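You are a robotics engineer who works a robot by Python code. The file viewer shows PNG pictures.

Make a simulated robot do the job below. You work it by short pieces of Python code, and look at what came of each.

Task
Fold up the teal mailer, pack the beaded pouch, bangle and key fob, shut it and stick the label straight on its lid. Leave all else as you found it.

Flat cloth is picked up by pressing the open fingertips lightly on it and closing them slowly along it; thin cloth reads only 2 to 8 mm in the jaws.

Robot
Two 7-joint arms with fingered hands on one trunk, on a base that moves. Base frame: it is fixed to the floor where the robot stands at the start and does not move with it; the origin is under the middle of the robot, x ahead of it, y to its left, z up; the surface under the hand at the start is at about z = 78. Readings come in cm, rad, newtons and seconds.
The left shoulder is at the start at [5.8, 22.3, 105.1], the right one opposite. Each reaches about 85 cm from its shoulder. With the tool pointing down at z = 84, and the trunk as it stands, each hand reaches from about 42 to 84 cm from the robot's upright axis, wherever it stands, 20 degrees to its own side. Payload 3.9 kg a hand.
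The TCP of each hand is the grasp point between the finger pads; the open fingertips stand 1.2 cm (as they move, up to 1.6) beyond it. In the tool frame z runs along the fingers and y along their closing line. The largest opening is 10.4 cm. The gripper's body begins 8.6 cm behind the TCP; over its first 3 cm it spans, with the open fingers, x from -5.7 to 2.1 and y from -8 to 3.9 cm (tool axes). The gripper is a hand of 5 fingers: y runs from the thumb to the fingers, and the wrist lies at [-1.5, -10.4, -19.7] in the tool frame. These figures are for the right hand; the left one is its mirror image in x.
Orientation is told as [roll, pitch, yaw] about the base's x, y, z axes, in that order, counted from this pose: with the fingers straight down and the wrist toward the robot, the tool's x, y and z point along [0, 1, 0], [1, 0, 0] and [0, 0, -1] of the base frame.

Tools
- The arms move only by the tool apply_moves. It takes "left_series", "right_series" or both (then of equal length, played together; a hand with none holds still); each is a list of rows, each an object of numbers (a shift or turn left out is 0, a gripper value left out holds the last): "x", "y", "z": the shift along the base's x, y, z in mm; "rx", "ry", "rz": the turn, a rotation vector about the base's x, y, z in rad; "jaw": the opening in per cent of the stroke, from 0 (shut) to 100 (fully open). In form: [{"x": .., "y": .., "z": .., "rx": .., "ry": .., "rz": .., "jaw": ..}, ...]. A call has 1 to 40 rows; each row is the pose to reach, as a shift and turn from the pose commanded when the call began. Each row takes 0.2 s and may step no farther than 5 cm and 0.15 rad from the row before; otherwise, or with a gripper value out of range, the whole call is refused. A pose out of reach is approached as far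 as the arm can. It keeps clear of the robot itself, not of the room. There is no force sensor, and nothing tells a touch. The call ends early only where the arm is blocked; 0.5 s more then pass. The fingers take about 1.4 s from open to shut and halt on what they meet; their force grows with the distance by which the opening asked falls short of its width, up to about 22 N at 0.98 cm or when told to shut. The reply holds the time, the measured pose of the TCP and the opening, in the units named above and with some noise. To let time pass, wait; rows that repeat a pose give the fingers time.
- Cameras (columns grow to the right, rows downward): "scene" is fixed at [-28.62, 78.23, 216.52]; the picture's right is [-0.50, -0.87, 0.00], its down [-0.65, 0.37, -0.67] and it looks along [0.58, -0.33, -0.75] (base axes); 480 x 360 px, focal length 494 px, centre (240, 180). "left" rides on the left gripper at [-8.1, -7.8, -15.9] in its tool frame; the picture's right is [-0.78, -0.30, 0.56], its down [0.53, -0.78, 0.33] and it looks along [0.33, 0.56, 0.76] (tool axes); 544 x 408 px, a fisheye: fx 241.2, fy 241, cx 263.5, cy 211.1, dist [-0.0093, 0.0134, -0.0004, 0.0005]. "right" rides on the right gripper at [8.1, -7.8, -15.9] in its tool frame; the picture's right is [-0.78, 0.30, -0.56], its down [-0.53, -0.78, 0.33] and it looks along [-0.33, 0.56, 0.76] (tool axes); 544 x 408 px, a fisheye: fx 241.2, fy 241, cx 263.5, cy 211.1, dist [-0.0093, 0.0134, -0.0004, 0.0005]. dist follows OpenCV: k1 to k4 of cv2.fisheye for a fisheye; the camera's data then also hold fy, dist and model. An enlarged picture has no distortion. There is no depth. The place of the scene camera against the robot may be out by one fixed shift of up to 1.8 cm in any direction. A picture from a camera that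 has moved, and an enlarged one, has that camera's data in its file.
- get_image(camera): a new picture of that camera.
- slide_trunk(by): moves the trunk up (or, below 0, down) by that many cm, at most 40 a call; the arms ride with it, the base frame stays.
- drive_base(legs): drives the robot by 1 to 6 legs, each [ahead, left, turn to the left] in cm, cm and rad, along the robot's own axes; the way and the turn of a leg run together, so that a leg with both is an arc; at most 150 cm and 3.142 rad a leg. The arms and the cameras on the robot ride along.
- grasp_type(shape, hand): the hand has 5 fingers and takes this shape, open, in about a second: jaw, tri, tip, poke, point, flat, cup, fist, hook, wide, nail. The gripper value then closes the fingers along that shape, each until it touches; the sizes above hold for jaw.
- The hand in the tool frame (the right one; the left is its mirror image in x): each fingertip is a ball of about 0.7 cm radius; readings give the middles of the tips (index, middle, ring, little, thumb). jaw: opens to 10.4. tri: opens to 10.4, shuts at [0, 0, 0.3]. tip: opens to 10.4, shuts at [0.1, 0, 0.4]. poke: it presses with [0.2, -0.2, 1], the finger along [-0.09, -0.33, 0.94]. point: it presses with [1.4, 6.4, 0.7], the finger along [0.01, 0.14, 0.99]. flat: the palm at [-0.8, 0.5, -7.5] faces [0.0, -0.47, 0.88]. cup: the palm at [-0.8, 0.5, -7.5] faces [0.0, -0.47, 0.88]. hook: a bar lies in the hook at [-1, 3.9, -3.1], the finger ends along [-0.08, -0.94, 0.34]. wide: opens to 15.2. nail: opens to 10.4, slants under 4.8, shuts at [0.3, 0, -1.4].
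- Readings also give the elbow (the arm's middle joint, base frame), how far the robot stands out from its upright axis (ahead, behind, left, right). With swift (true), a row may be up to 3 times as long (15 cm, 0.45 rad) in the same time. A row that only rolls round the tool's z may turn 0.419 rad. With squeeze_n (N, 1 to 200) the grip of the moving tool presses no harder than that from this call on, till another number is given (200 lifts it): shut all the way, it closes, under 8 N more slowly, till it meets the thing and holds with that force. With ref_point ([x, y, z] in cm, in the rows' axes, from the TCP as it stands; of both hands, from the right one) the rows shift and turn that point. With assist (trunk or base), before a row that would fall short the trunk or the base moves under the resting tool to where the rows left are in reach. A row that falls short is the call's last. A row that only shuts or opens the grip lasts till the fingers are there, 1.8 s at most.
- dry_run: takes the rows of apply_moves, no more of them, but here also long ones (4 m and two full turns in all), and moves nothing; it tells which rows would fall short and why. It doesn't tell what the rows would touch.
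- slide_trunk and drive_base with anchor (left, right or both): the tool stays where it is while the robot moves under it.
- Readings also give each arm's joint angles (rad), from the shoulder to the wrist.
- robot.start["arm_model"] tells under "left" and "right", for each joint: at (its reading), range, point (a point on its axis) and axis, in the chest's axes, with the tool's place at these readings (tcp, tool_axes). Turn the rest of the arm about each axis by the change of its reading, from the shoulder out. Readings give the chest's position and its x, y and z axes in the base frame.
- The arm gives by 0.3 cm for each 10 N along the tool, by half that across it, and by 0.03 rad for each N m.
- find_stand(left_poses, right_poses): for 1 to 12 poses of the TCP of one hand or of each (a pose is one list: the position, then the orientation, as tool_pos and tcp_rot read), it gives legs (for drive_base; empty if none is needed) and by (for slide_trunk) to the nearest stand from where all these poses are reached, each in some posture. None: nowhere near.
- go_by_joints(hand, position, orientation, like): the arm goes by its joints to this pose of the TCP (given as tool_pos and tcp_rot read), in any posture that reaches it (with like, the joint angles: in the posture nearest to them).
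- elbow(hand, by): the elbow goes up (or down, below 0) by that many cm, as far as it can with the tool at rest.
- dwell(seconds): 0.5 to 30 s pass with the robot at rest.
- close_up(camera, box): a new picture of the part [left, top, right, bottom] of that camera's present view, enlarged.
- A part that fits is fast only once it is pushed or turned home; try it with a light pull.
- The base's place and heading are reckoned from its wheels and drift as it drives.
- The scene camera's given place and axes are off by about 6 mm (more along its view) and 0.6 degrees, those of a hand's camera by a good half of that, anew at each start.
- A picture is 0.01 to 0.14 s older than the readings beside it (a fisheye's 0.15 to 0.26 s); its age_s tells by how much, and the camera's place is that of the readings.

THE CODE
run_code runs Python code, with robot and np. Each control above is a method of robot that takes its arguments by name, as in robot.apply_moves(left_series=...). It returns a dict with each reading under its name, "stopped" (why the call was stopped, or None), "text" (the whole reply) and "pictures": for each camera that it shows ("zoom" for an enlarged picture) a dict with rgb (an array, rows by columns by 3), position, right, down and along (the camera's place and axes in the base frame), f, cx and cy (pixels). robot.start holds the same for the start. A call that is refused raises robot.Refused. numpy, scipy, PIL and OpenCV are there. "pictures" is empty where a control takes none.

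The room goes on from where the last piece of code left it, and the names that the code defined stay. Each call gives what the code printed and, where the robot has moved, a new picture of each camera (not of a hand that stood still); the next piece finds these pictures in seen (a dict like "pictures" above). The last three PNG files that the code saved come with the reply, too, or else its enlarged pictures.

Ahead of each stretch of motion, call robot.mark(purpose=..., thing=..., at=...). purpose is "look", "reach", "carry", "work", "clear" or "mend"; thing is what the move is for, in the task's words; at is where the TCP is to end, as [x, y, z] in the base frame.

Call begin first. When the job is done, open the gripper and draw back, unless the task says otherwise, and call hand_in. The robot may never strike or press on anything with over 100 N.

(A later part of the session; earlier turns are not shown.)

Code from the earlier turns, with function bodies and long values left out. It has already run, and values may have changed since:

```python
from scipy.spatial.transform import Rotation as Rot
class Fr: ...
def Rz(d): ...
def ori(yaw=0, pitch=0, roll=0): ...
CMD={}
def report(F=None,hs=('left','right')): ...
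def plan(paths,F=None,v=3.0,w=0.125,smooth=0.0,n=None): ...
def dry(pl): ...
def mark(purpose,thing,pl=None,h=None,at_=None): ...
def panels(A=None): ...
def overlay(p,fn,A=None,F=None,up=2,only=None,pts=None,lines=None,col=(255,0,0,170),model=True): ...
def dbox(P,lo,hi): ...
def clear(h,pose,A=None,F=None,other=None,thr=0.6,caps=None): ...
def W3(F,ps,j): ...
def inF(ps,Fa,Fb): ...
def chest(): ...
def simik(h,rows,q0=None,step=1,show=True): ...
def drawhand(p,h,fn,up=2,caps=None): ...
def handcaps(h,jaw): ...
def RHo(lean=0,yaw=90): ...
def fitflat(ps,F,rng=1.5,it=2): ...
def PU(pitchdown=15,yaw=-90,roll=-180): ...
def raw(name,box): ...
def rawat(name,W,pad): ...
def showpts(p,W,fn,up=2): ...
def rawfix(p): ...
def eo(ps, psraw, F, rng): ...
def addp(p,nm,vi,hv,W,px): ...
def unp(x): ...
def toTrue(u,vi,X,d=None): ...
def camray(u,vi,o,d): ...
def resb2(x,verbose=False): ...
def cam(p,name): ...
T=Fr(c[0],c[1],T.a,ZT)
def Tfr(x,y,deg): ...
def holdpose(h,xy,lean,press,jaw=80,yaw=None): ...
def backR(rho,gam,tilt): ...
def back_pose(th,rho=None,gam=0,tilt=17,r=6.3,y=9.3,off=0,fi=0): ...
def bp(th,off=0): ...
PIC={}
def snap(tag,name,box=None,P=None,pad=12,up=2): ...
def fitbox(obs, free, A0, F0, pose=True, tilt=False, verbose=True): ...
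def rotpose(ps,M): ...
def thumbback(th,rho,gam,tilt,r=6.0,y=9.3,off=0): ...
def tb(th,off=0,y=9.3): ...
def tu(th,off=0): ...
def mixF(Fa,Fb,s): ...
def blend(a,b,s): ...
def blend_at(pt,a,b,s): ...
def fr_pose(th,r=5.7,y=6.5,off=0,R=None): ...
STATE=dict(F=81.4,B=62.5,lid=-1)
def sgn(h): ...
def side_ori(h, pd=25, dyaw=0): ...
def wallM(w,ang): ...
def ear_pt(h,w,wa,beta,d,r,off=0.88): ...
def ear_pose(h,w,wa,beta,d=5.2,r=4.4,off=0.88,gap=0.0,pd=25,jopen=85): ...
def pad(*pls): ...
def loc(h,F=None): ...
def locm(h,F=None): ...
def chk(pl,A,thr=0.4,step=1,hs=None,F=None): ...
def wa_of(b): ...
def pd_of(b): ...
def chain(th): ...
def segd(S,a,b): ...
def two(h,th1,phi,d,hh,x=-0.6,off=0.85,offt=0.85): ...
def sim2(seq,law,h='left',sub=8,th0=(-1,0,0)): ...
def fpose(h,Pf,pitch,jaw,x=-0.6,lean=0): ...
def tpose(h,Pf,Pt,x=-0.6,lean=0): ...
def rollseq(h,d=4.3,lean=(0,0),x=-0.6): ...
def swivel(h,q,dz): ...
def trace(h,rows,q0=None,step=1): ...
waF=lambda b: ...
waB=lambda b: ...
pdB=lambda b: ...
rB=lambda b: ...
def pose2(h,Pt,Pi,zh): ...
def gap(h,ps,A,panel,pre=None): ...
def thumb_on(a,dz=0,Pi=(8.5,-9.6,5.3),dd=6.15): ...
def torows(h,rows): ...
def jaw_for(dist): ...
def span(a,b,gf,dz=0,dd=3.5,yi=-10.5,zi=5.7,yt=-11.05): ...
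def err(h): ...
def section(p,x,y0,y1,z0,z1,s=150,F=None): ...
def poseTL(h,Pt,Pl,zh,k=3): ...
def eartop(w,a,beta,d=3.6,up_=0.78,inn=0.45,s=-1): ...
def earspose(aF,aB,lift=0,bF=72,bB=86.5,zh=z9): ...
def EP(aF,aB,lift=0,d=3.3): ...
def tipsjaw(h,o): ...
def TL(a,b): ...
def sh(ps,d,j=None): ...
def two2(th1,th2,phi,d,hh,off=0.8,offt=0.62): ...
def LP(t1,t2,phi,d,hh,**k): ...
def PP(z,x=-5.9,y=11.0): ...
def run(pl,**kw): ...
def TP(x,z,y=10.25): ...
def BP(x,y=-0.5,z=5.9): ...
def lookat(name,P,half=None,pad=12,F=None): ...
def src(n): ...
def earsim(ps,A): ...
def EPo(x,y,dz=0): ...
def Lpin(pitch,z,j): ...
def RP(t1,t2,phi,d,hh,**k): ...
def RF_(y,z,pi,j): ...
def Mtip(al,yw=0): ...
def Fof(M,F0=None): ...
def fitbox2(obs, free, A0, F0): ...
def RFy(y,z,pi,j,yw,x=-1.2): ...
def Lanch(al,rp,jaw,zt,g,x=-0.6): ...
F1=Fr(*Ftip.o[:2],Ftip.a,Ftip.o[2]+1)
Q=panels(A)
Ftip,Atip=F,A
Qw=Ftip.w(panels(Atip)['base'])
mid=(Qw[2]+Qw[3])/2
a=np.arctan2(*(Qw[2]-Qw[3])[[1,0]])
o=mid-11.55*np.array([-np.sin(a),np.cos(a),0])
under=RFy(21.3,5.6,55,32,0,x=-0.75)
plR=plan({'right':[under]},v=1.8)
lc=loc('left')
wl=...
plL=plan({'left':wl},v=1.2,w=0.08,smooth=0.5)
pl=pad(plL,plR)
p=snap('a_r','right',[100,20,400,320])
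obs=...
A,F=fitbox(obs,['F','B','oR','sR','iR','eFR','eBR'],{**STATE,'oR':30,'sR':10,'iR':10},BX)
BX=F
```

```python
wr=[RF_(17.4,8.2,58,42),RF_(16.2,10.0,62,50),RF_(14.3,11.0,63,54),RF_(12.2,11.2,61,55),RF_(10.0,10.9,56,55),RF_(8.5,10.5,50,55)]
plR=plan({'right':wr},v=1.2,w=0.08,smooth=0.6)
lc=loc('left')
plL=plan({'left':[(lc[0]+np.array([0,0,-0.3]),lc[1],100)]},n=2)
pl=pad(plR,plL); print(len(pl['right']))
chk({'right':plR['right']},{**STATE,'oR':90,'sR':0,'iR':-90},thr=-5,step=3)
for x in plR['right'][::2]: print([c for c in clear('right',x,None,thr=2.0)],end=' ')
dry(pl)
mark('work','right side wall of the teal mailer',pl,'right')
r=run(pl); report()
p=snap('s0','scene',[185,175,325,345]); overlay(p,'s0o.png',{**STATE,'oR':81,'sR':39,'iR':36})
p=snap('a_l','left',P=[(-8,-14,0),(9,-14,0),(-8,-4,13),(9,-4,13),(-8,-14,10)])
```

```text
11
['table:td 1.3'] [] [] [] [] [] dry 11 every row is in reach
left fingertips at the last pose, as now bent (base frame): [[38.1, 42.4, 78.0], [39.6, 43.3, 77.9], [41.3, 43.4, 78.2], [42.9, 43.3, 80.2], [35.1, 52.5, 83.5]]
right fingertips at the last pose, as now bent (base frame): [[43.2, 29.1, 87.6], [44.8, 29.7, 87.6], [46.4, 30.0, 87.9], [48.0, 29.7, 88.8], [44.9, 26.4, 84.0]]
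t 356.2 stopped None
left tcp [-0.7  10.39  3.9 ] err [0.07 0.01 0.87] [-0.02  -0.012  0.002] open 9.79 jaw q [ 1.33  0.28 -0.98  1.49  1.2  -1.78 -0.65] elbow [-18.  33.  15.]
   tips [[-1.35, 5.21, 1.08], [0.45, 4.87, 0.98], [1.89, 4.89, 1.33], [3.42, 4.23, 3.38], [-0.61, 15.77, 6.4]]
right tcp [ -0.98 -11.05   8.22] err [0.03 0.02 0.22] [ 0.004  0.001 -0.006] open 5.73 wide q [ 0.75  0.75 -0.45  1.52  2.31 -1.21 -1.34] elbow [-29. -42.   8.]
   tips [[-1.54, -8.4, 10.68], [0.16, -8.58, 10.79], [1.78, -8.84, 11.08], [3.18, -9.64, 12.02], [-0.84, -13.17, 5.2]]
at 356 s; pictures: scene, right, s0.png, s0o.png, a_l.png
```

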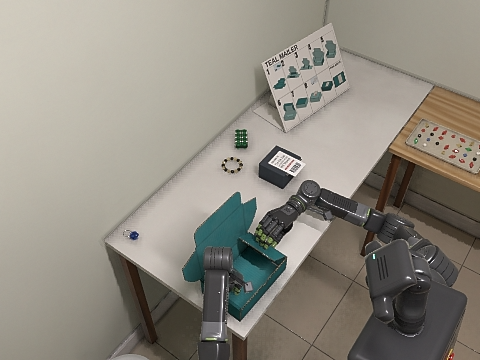

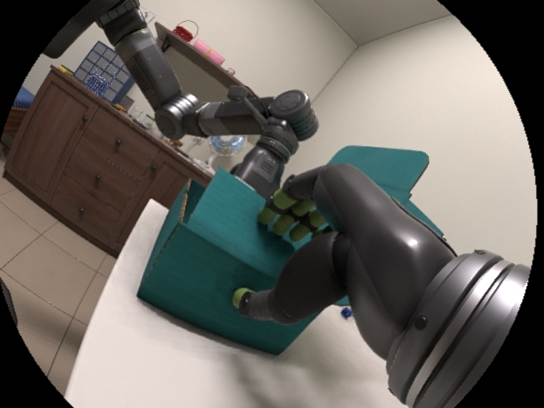

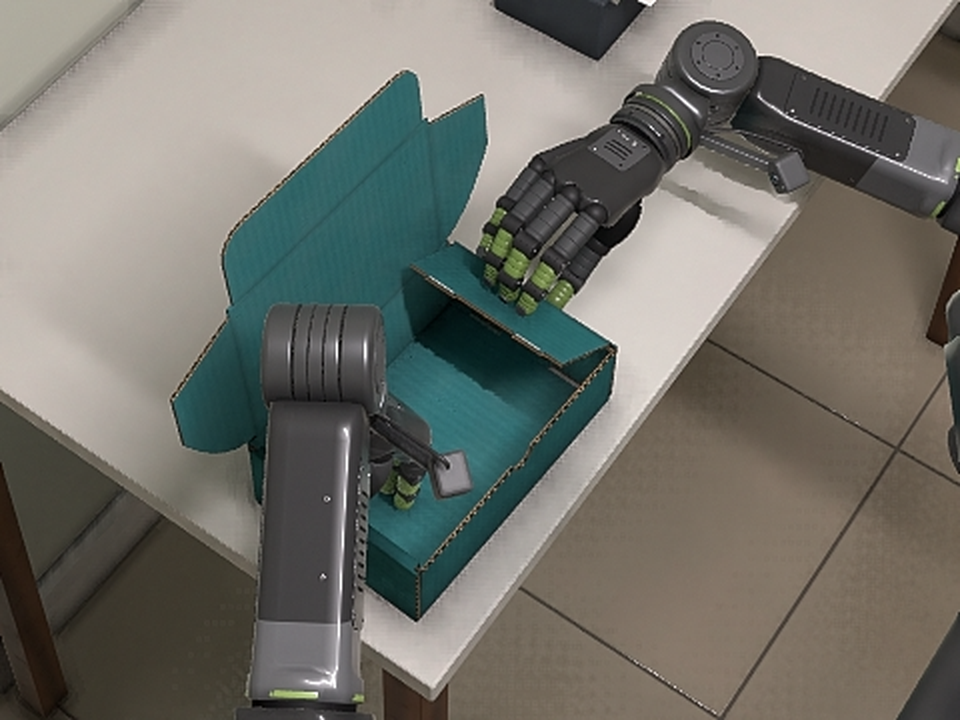

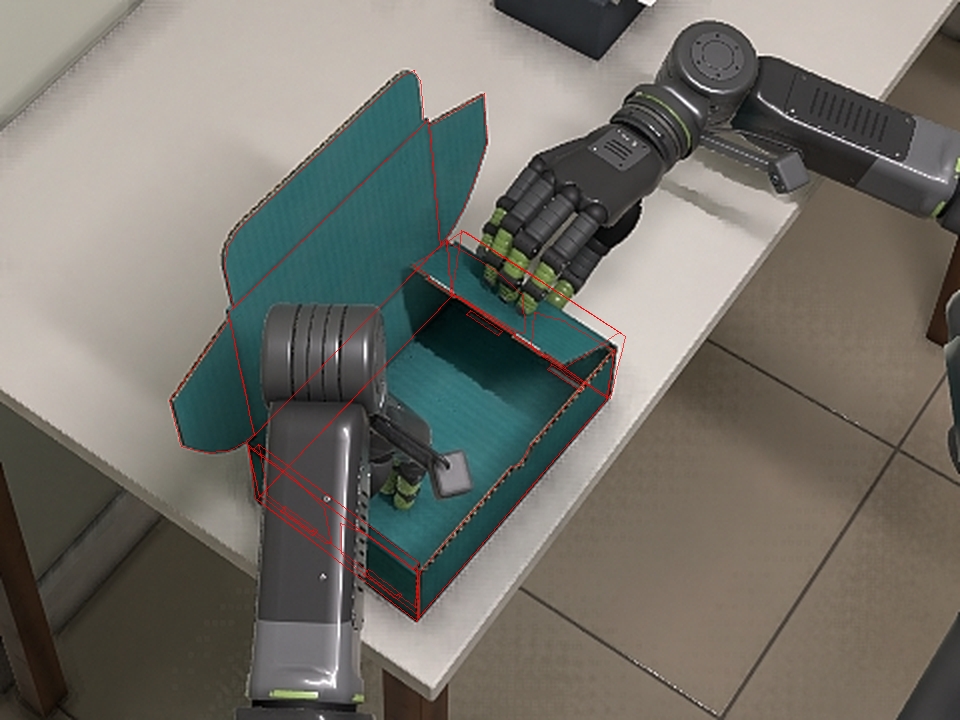

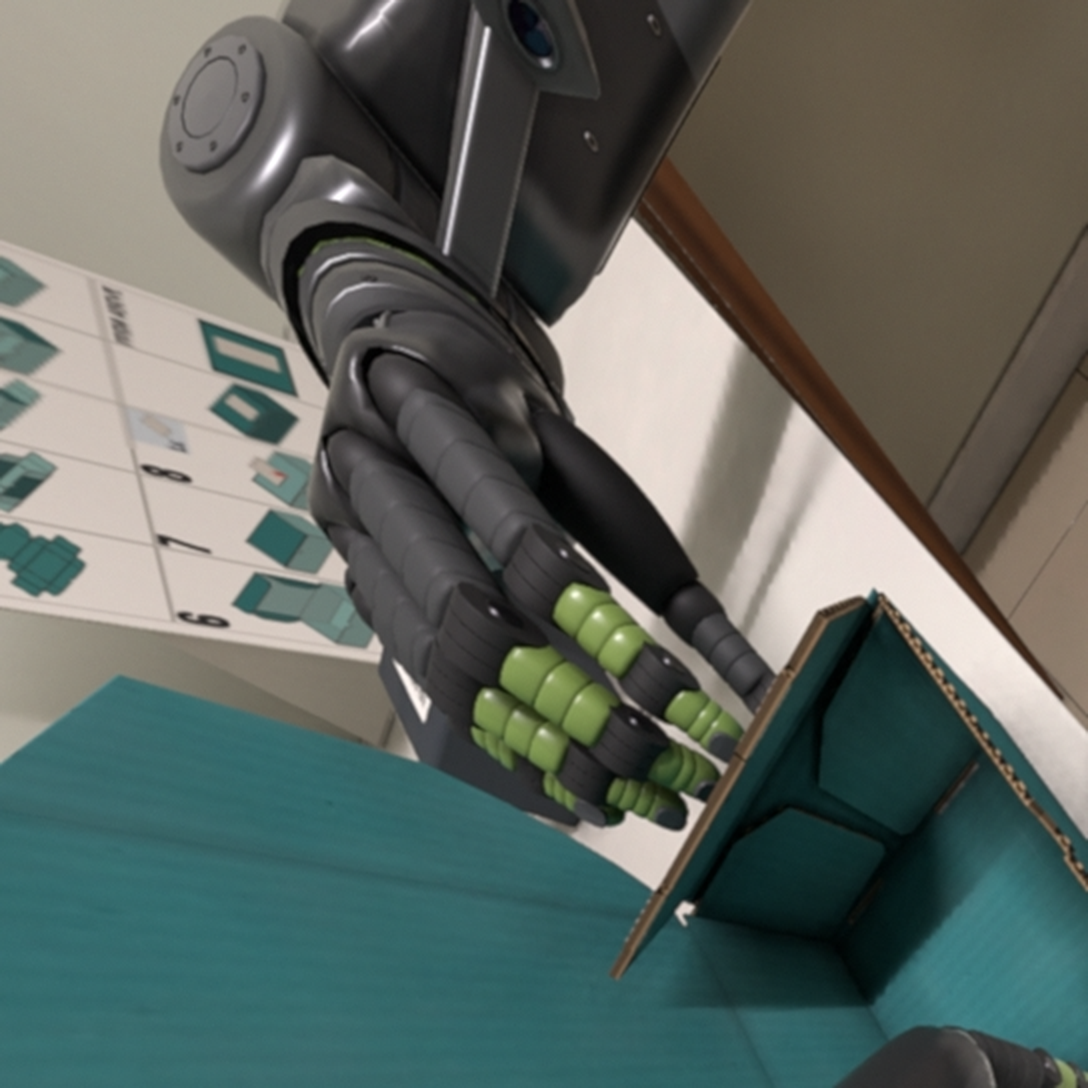

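```python
wr=[RP(91,38,72,4.2,5),RP(91,46,88,4.3,5),RP(91,53,103,4.4,4.8)]
pl=plan({'right':wr},v=0.9,w=0.07,smooth=0.5); print(len(pl['right']),[round(x[2]) for x in pl['right']])
mark('work','right inner wall of the teal mailer',pl,'right')
r=run(pl,squeeze_n=8); report()
p=snap('s0','scene',[205,215,305,325]); overlay(p,'s0o.png',{**STATE,'oR':91,'sR':53,'iR':50})
p=snap('a_r','right',P=[(-8,-14,0),(2,-14,0),(-8,-4,9),(2,-4,9),(-8,-14,9)])
p=snap('a_l','left',P=[(-8,-12,0),(9,-12,0),(-8,-4,8),(9,-4,8),(-8,-12,9)])
```

```text
8 [54, 51, 50, 49, 48, 47, 46, 45]
t 358.4 stopped None
left tcp [-0.51 10.13  3.79] err [ 0.25 -0.25  0.76] [-0.028 -0.016  0.003] open 9.81 jaw q [ 1.33  0.28 -0.97  1.49  1.2  -1.78 -0.65] elbow [-18.  33.  15.]
   tips [[-1.15, 4.93, 1.01], [0.5, 4.82, 1.0], [2.09, 4.61, 1.27], [3.62, 3.97, 3.34], [-0.44, 15.54, 6.25]]
right tcp [-1.07 -9.49  6.69] err [-0.06 -0.12  0.22] [-0.007  0.001 -0.009] open 4.94 wide q [ 0.99  0.8  -0.68  1.65  1.94 -1.2  -1.  ] elbow [-25. -42.  12.]
   tips [[-1.64, -6.48, 7.6], [0.1, -6.35, 7.85], [1.67, -6.79, 8.07], [3.08, -7.31, 9.23], [-1.11, -12.43, 5.09]]
at 358 s; pictures: scene, right, s0o.png, a_r.png, a_l.png
```

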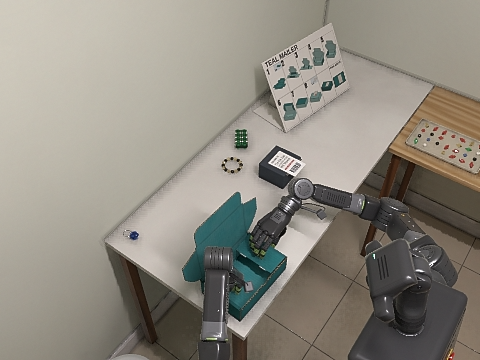

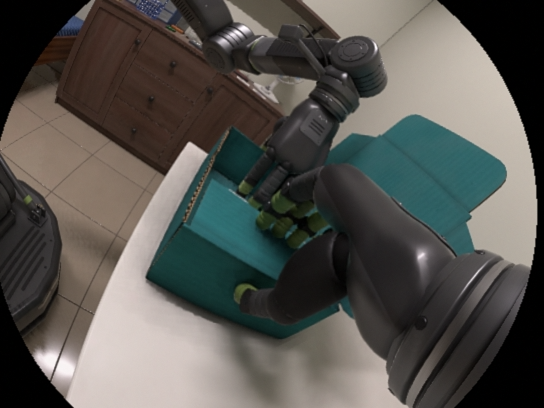

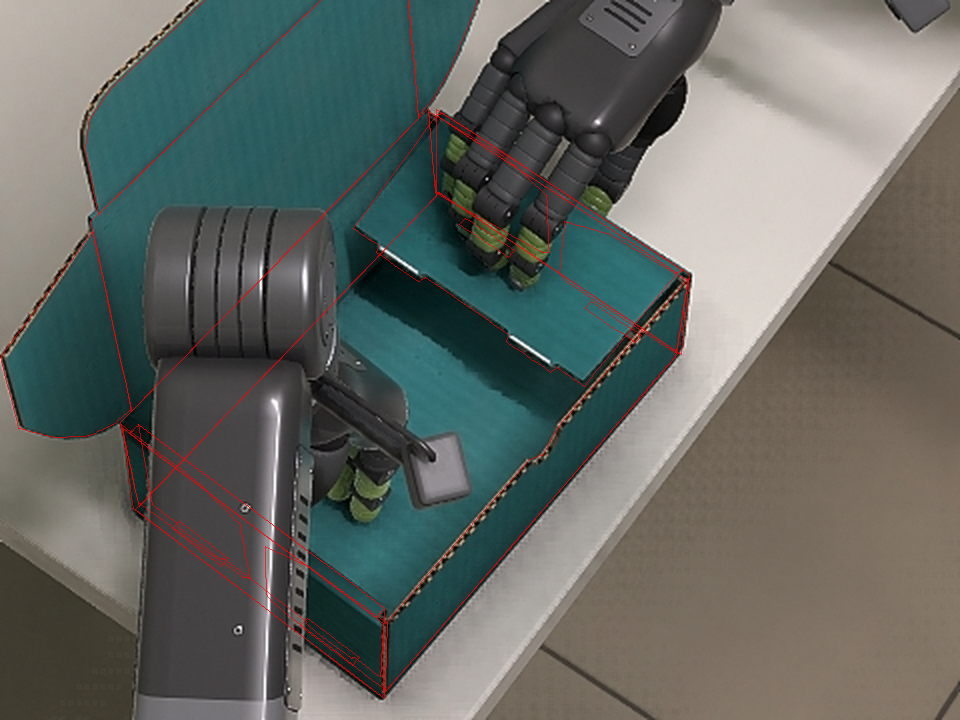

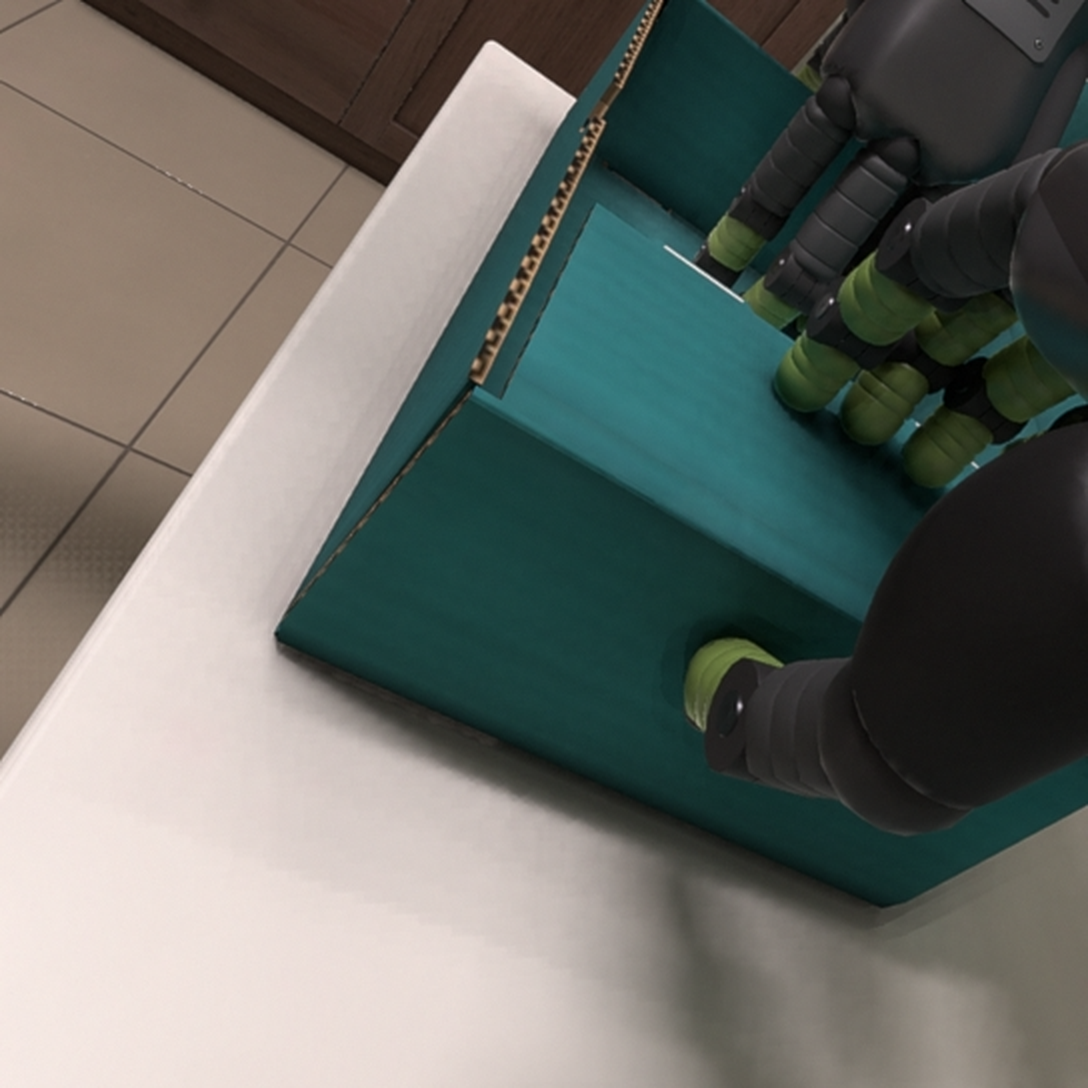

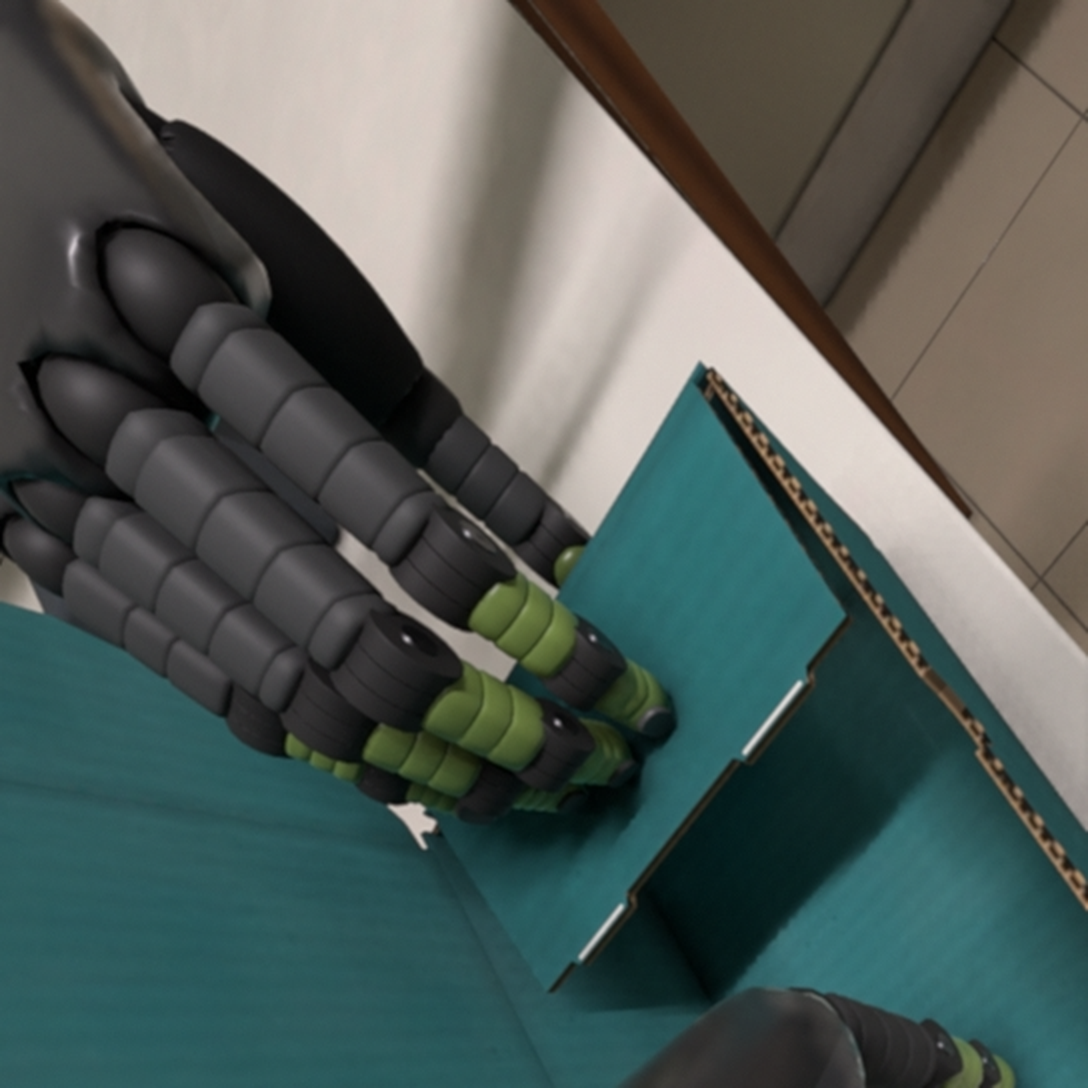

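```python
obs=[('s0','oL',0,382,697),('s0','oL',3,384,612),('s0','oR',3,689,275),('s0','oR',0,682,352),('s0','iR',11,585,381),('s0','iR',2,356,229),('s0','B',3,432,113),('s0','dL',5,3,357),('s0','lid',2,93,216),
('a_r','oR',0,279,634),('a_r','oR',3,473,391),('a_r','oR',1,882,905),('a_r','iR',11,596,205),('a_r','F',6,479,378),
('a_l','oR',3,701,364),('a_l','F',6,712,374),('a_l','iR',11,848,620),('a_l','iR',2,553,991)]
A,F=fitbox2(obs,['F','B','oR','sR','iR'],{**STATE,'oR':91,'sR':53,'iR':50},BX)
print(BX.l(F.w(panels(A)['base'])).round(2)); print(BX.l(F.w(panels(A)['oR'])).round(2))
im=section(PIC['a_r'],-7.6,-13,-9,-1,9,s=100); im.save('sec.png')
overlay(PIC['a_r'],'s0o.png',A,F); None
```

```text
s0 oL 0 0.22;  s0 oL 3 0.28;  s0 oR 3 0.15;  s0 oR 0 0.15;  s0 iR 11 0.16;  s0 iR 2 0.39;  s0 B 3 0.23;  s0 dL 5 0.15;  s0 lid 2 0.1;  a_r oR 0 0.2;  a_r oR 3 0.26;  a_r oR 1 0.08;  a_r iR 11 0.07;  a_r F 6 0.02;  a_l oR 3 0.2;  a_l F 6 0.11;  a_l iR 11 0.13;  a_l iR 2 0.16;
pose in T [ 10.77 -15.49  -0.27] -3.4 tilt [0.2 0.6] {'F': np.float64(88.0), 'B': np.float64(85.9), 'oR': np.float64(91.2), 'sR': np.float64(51.7), 'iR': np.float64(45.2)}
[[ -7.54 -11.79  -0.05]
 [  7.46 -11.84  -0.21]
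 [  7.54  11.26  -0.15]
 [ -7.46  11.31   0.01]]
[[ -7.69 -11.78  -0.05]
 [  7.61 -11.84  -0.21]
 [  7.69 -11.71   7.08]
 [ -7.61 -11.65   7.25]]
at 358 s; pictures: sec.png, s0o.png
```

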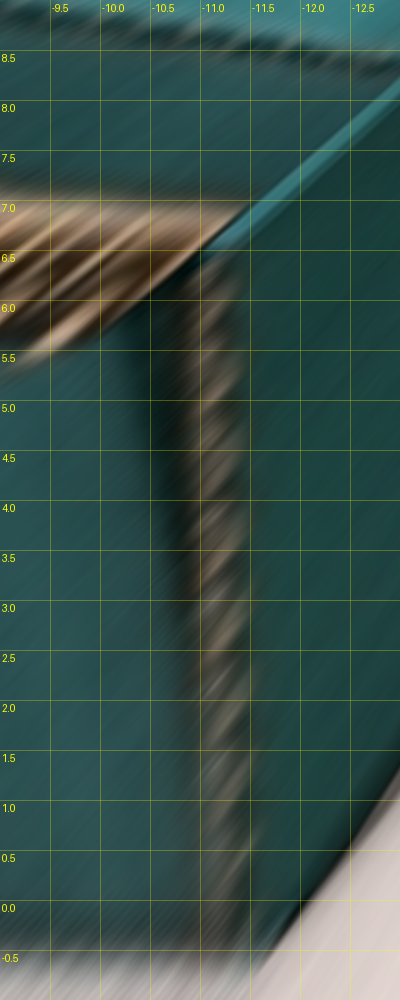

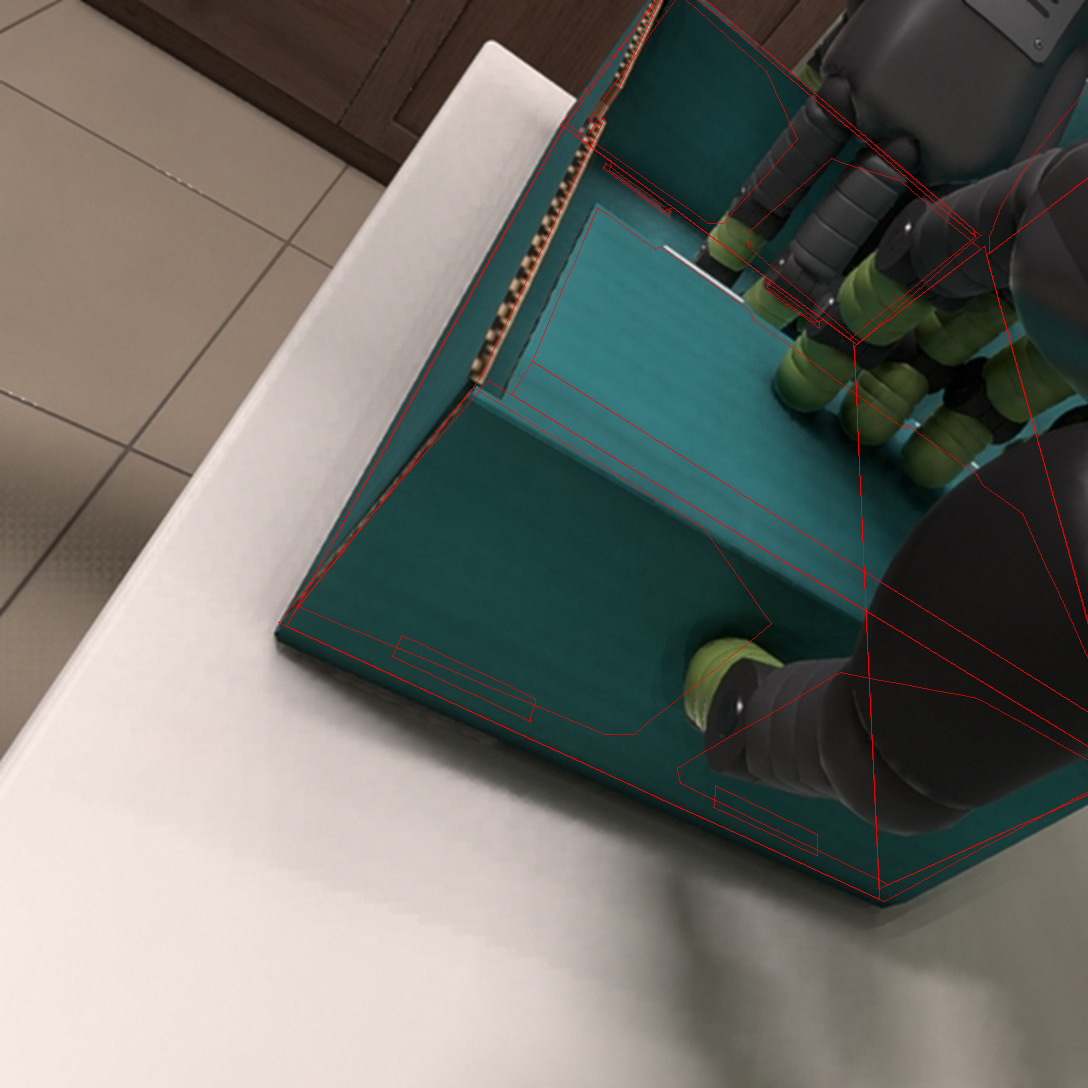

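```python
o=BX.w([0,-0.12,0]); BX=Fr(o[0],o[1],BX.a,BX.o[2])
wr=[RP(91,60,118,4.6,4.6),RP(91,66,134,4.7,4.2),RP(91,70,150,4.8,3.8)]
pl=plan({'right':wr},v=0.8,w=0.06,smooth=0.5); print(len(pl['right']),[round(x[2]) for x in pl['right']])
chk(pl,{**STATE,'oR':91,'sR':0,'iR':0,'F':88,'B':86},thr=-9)
mark('work','right inner wall of the teal mailer',pl,'right')
r=run(pl,squeeze_n=8); report()
print((wr[-1][0]+tipsjaw('right',wr[-1][2]*0.104)@wr[-1][1].T).round(2).tolist())
p=snap('s0','scene',[205,215,305,325]); overlay(p,'s0o.png',{**STATE,'oR':91,'sR':70,'iR':80})
p=snap('a_r','right',P=[(-8,-14,0),(2,-14,0),(-8,-4,9),(2,-4,0),(-8,-14,9)])
p=snap('a_l','left',P=[(-8,-12,0),(9,-12,0),(-8,-4,8),(9,-4,0),(-8,-12,9)])
```

```text
9 [44, 43, 42, 40, 38, 35, 32, 29, 27]
t 360.7 stopped None
left tcp [-0.58 10.08  3.92] err [ 0.18 -0.42  0.89] [-0.03  -0.016  0.003] open 9.81 jaw q [ 1.33  0.28 -0.98  1.49  1.2  -1.77 -0.65] elbow [-18.  33.  15.]
   tips [[-1.22, 4.89, 1.15], [0.43, 4.77, 1.14], [2.01, 4.56, 1.41], [3.54, 3.93, 3.48], [-0.51, 15.5, 6.37]]
right tcp [-0.92 -9.9   4.34] err [0.09 0.02 0.19] [-0.001 -0.002 -0.007] open 3.44 wide q [ 1.22  0.74 -0.92  1.69  1.62 -1.36 -0.73] elbow [-22. -40.  16.]
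   tips [[-1.46, -7.76, 3.97], [0.21, -7.69, 3.99], [1.77, -7.92, 4.45], [3.3, -7.72, 5.68], [-0.98, -12.27, 4.13]]
[[-1.6, -7.83, 3.77], [0.1, -7.83, 3.8], [1.71, -7.73, 4.26], [3.17, -7.67, 5.37], [-1.0, -12.11, 3.86]]
at 361 s; pictures: scene, right, s0o.png, a_r.png, a_l.png
```

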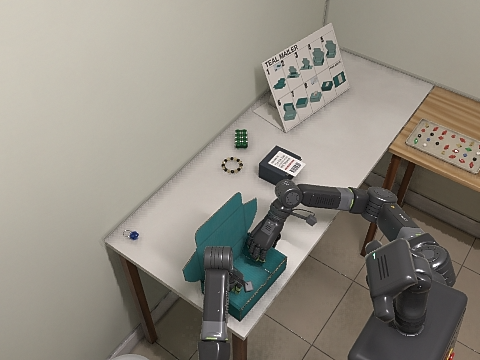

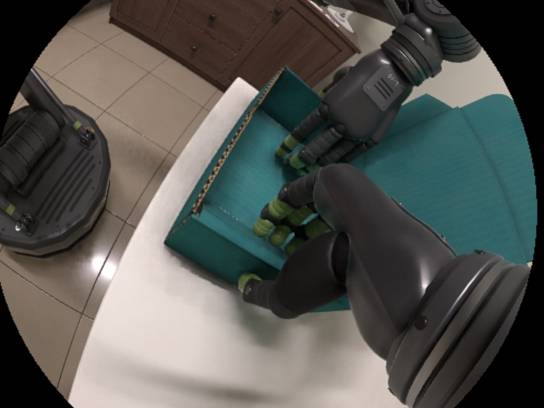

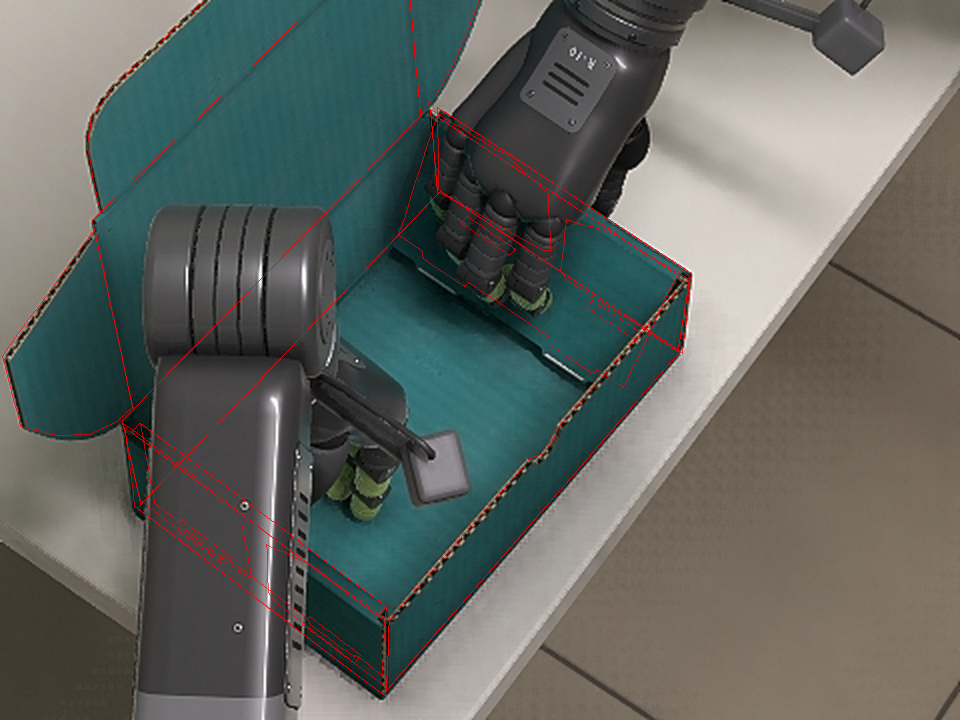

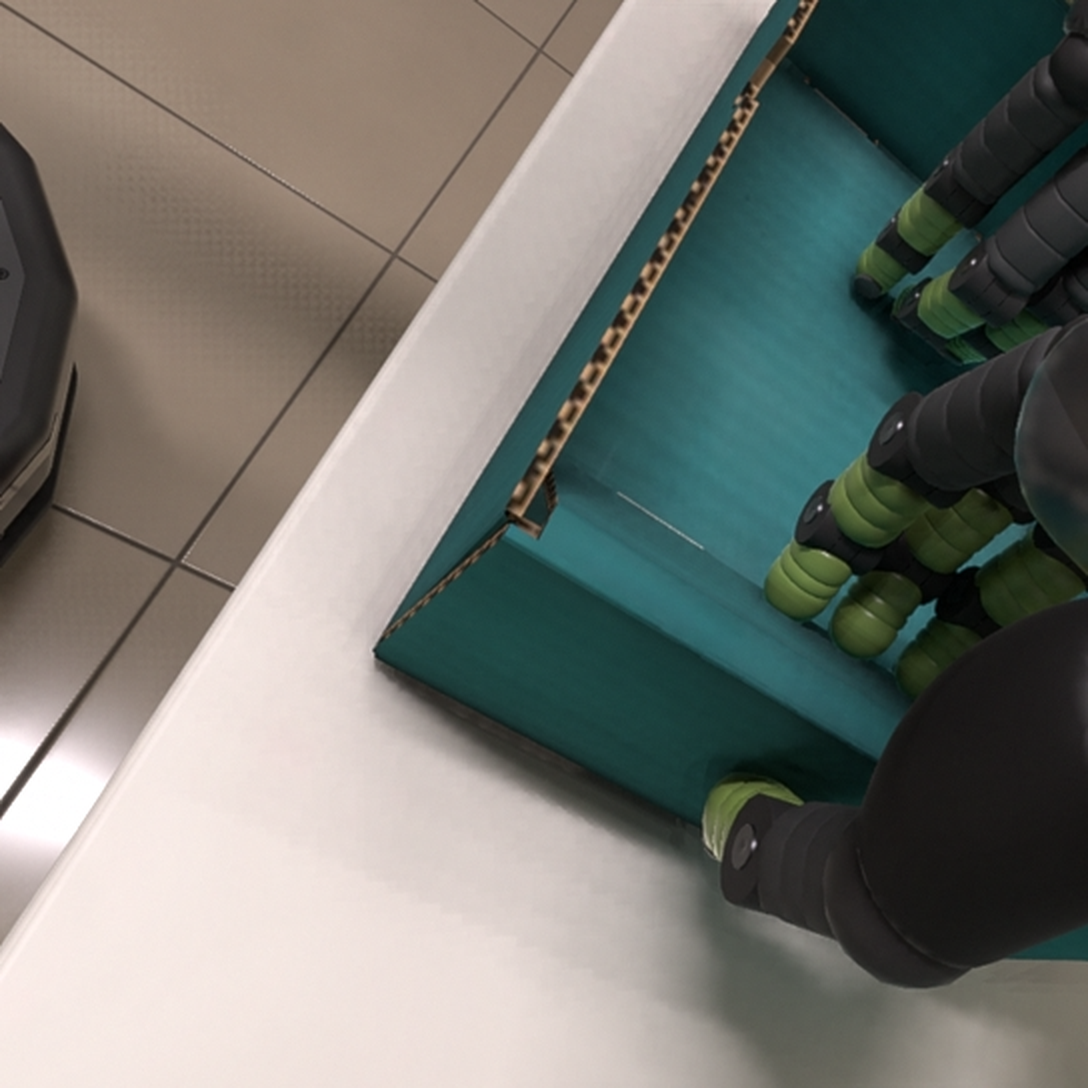

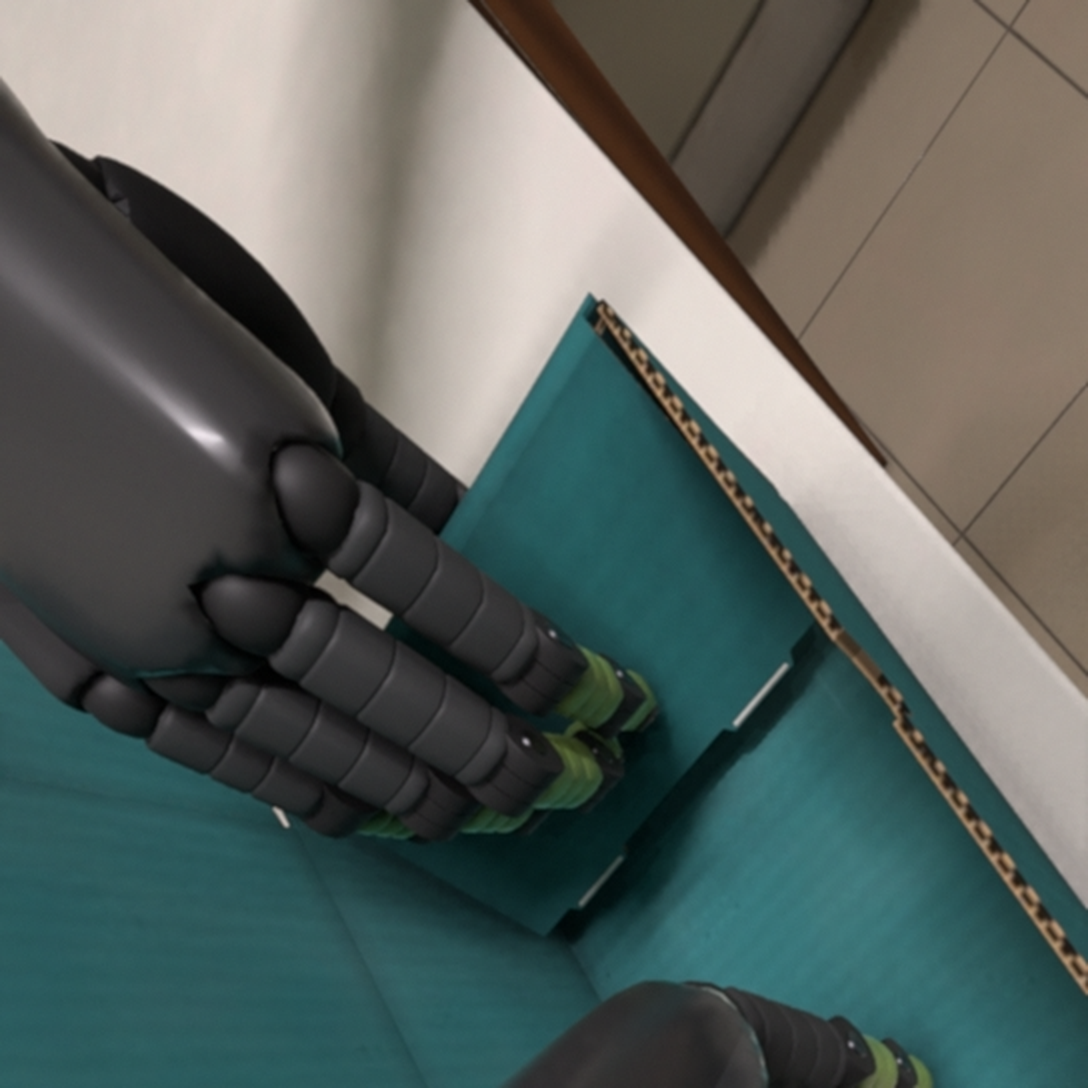

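```python
obs=[('s0','oL',0,383,697),('s0','oL',3,385,612),('s0','oR',3,690,274),('s0','oR',0,683,351),('s0','iR',2,391,248),('s0','B',3,433,113),('s0','dL',5,6,358),('s0','lid',2,95,219),
('a_r','oR',0,377,651),('a_r','oR',3,507,527),('a_r','F',6,513,514),('a_r','iR',0,539,536),
('a_l','oR',3,590,295),('a_l','F',6,601,305),('a_l','iR',11,812,629),('a_l','iR',2,546,934)]
A,F=fitbox2(obs,['F','B','oR','sR','iR'],{**STATE,'oR':91,'sR':70,'iR':75},BX)
print(BX.l(F.w(panels(A)['base'])).round(2)); print(BX.l(F.w(panels(A)['oR'])).round(2))
overlay(PIC['a_l'],'s0o.png',A,F); None
```

```text
s0 oL 0 0.14;  s0 oL 3 0.26;  s0 oR 3 0.1;  s0 oR 0 0.18;  s0 iR 2 0.25;  s0 B 3 0.12;  s0 dL 5 0.11;  s0 lid 2 0.09;  a_r oR 0 0.11;  a_r oR 3 0.17;  a_r F 6 0.1;  a_r iR 0 0.48;  a_l oR 3 0.18;  a_l F 6 0.08;  a_l iR 11 0.56;  a_l iR 2 0.15;
pose in T [ 10.78 -15.45  -0.31] -3.4 tilt [0.3 1. ] {'F': np.float64(87.4), 'B': np.float64(86.7), 'oR': np.float64(90.7), 'sR': np.float64(80.6), 'iR': np.float64(62.0)}
[[ -7.54 -11.62  -0.07]
 [  7.46 -11.67  -0.33]
 [  7.55  11.42  -0.21]
 [ -7.44  11.48   0.05]]
[[ -7.69 -11.62  -0.07]
 [  7.61 -11.68  -0.34]
 [  7.74 -11.63   6.96]
 [ -7.56 -11.57   7.23]]
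at 361 s; pictures: s0o.png
```

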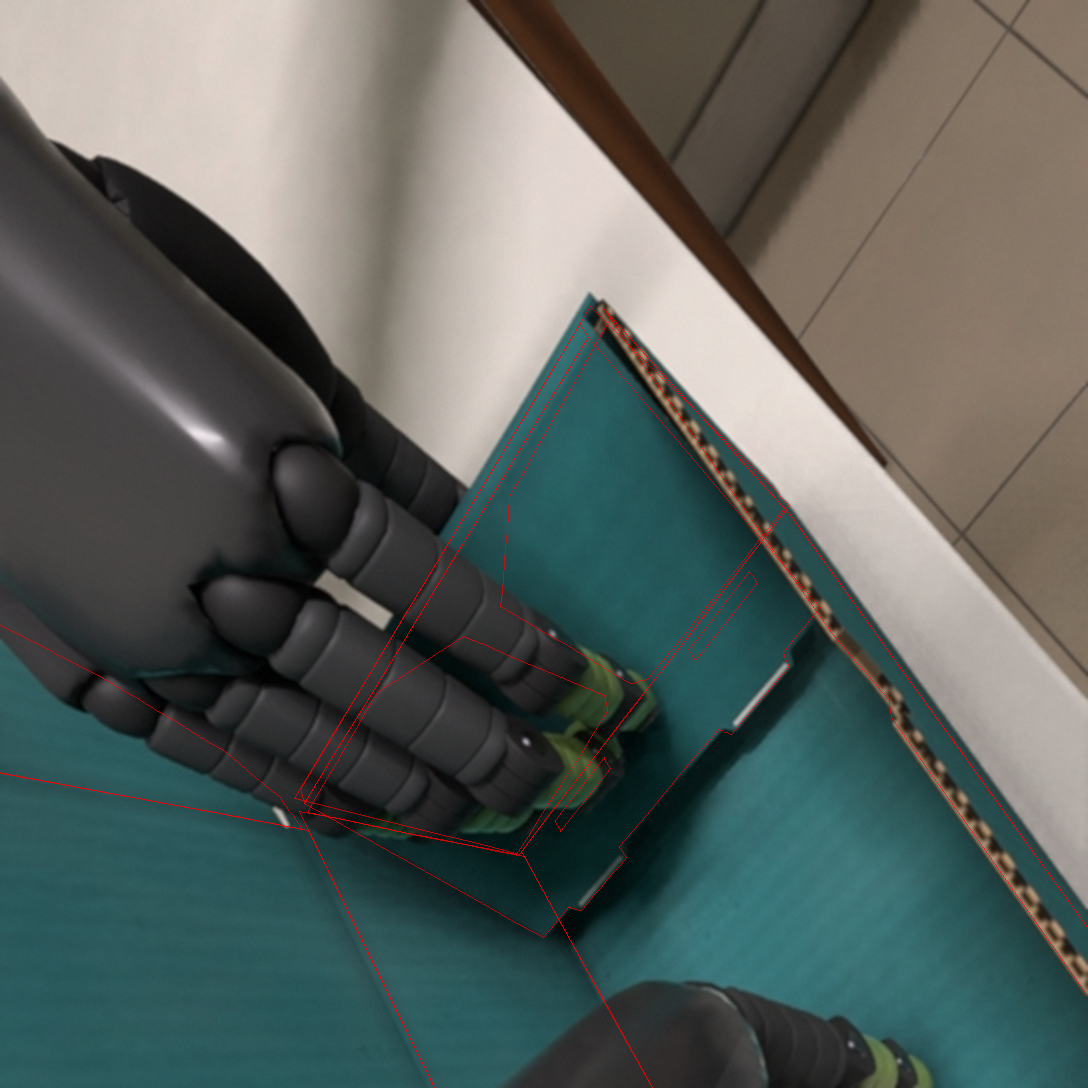

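```python
wr=[RP(90.5,78,162,4.9,3.4),RP(90.5,86,176,4.9,3.1)]
e=wr[-1]; wr.append((np.array([e[0][0],-11.3,e[0][2]]),e[1],3))
for w_ in wr: print(round(w_[2]),(w_[0]+tipsjaw('right',w_[2]*0.104)@w_[1].T)[[0,1,4]].round(2).tolist(),Rot.from_matrix(w_[1]@ori(90,0).T).as_rotvec(degrees=True).round(1))
pl=plan({'right':wr},v=0.5,w=0.05,smooth=0.3); print(len(pl['right']),[round(x[2]) for x in pl['right']])
mark('work','right inner wall of the teal mailer',pl,'right')
r=run(pl,squeeze_n=12); report()
p=snap('s0','scene',[235,235,295,295])
p=snap('a_r','right',P=[(-8,-13,5),(-4,-13,5),(-8,-9,8),(-4,-9,8)])
p=snap('a_l','left',P=[(-7,-11,0),(7,-11,0),(-7,-11,7),(7,-9,0)])
```

```text
19 [[-1.6, -8.66, 3.07], [0.1, -8.66, 3.11], [-1.0, -12.15, 3.46]] [-4.4 -2.   0.1]
9 [[-1.6, -9.79, 2.57], [0.1, -9.78, 2.62], [-1.0, -12.16, 3.15]] [-11.   -2.    0.2]
3 [[-1.6, -10.54, 2.62], [0.1, -10.53, 2.68], [-1.0, -12.29, 3.09]] [-11.   -2.    0.2]
6 [24, 20, 16, 12, 6, 3]
t 362.7 stopped None
left tcp [-0.51 10.13  3.94] err [ 0.25 -0.37  0.91] [-0.031 -0.014  0.001] open 9.81 jaw q [ 1.33  0.28 -0.98  1.49  1.2  -1.77 -0.65] elbow [-18.  33.  15.]
   tips [[-1.17, 4.93, 1.18], [0.51, 4.82, 1.22], [2.07, 4.6, 1.43], [3.6, 3.96, 3.5], [-0.42, 15.55, 6.38]]
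right tcp [ -0.99 -10.8    3.69] err [0.03 0.5  0.49] [ 0.007 -0.005 -0.002] open 2.31 wide q [ 1.3   0.7  -1.01  1.69  1.51 -1.48 -0.66] elbow [-20. -39.  17.]
   tips [[-1.51, -9.21, 3.06], [0.11, -9.11, 3.13], [1.74, -9.2, 3.46], [3.13, -8.92, 4.69], [-0.91, -12.33, 3.75]]
at 363 s; pictures: scene, right, s0.png, a_r.png, a_l.png
```

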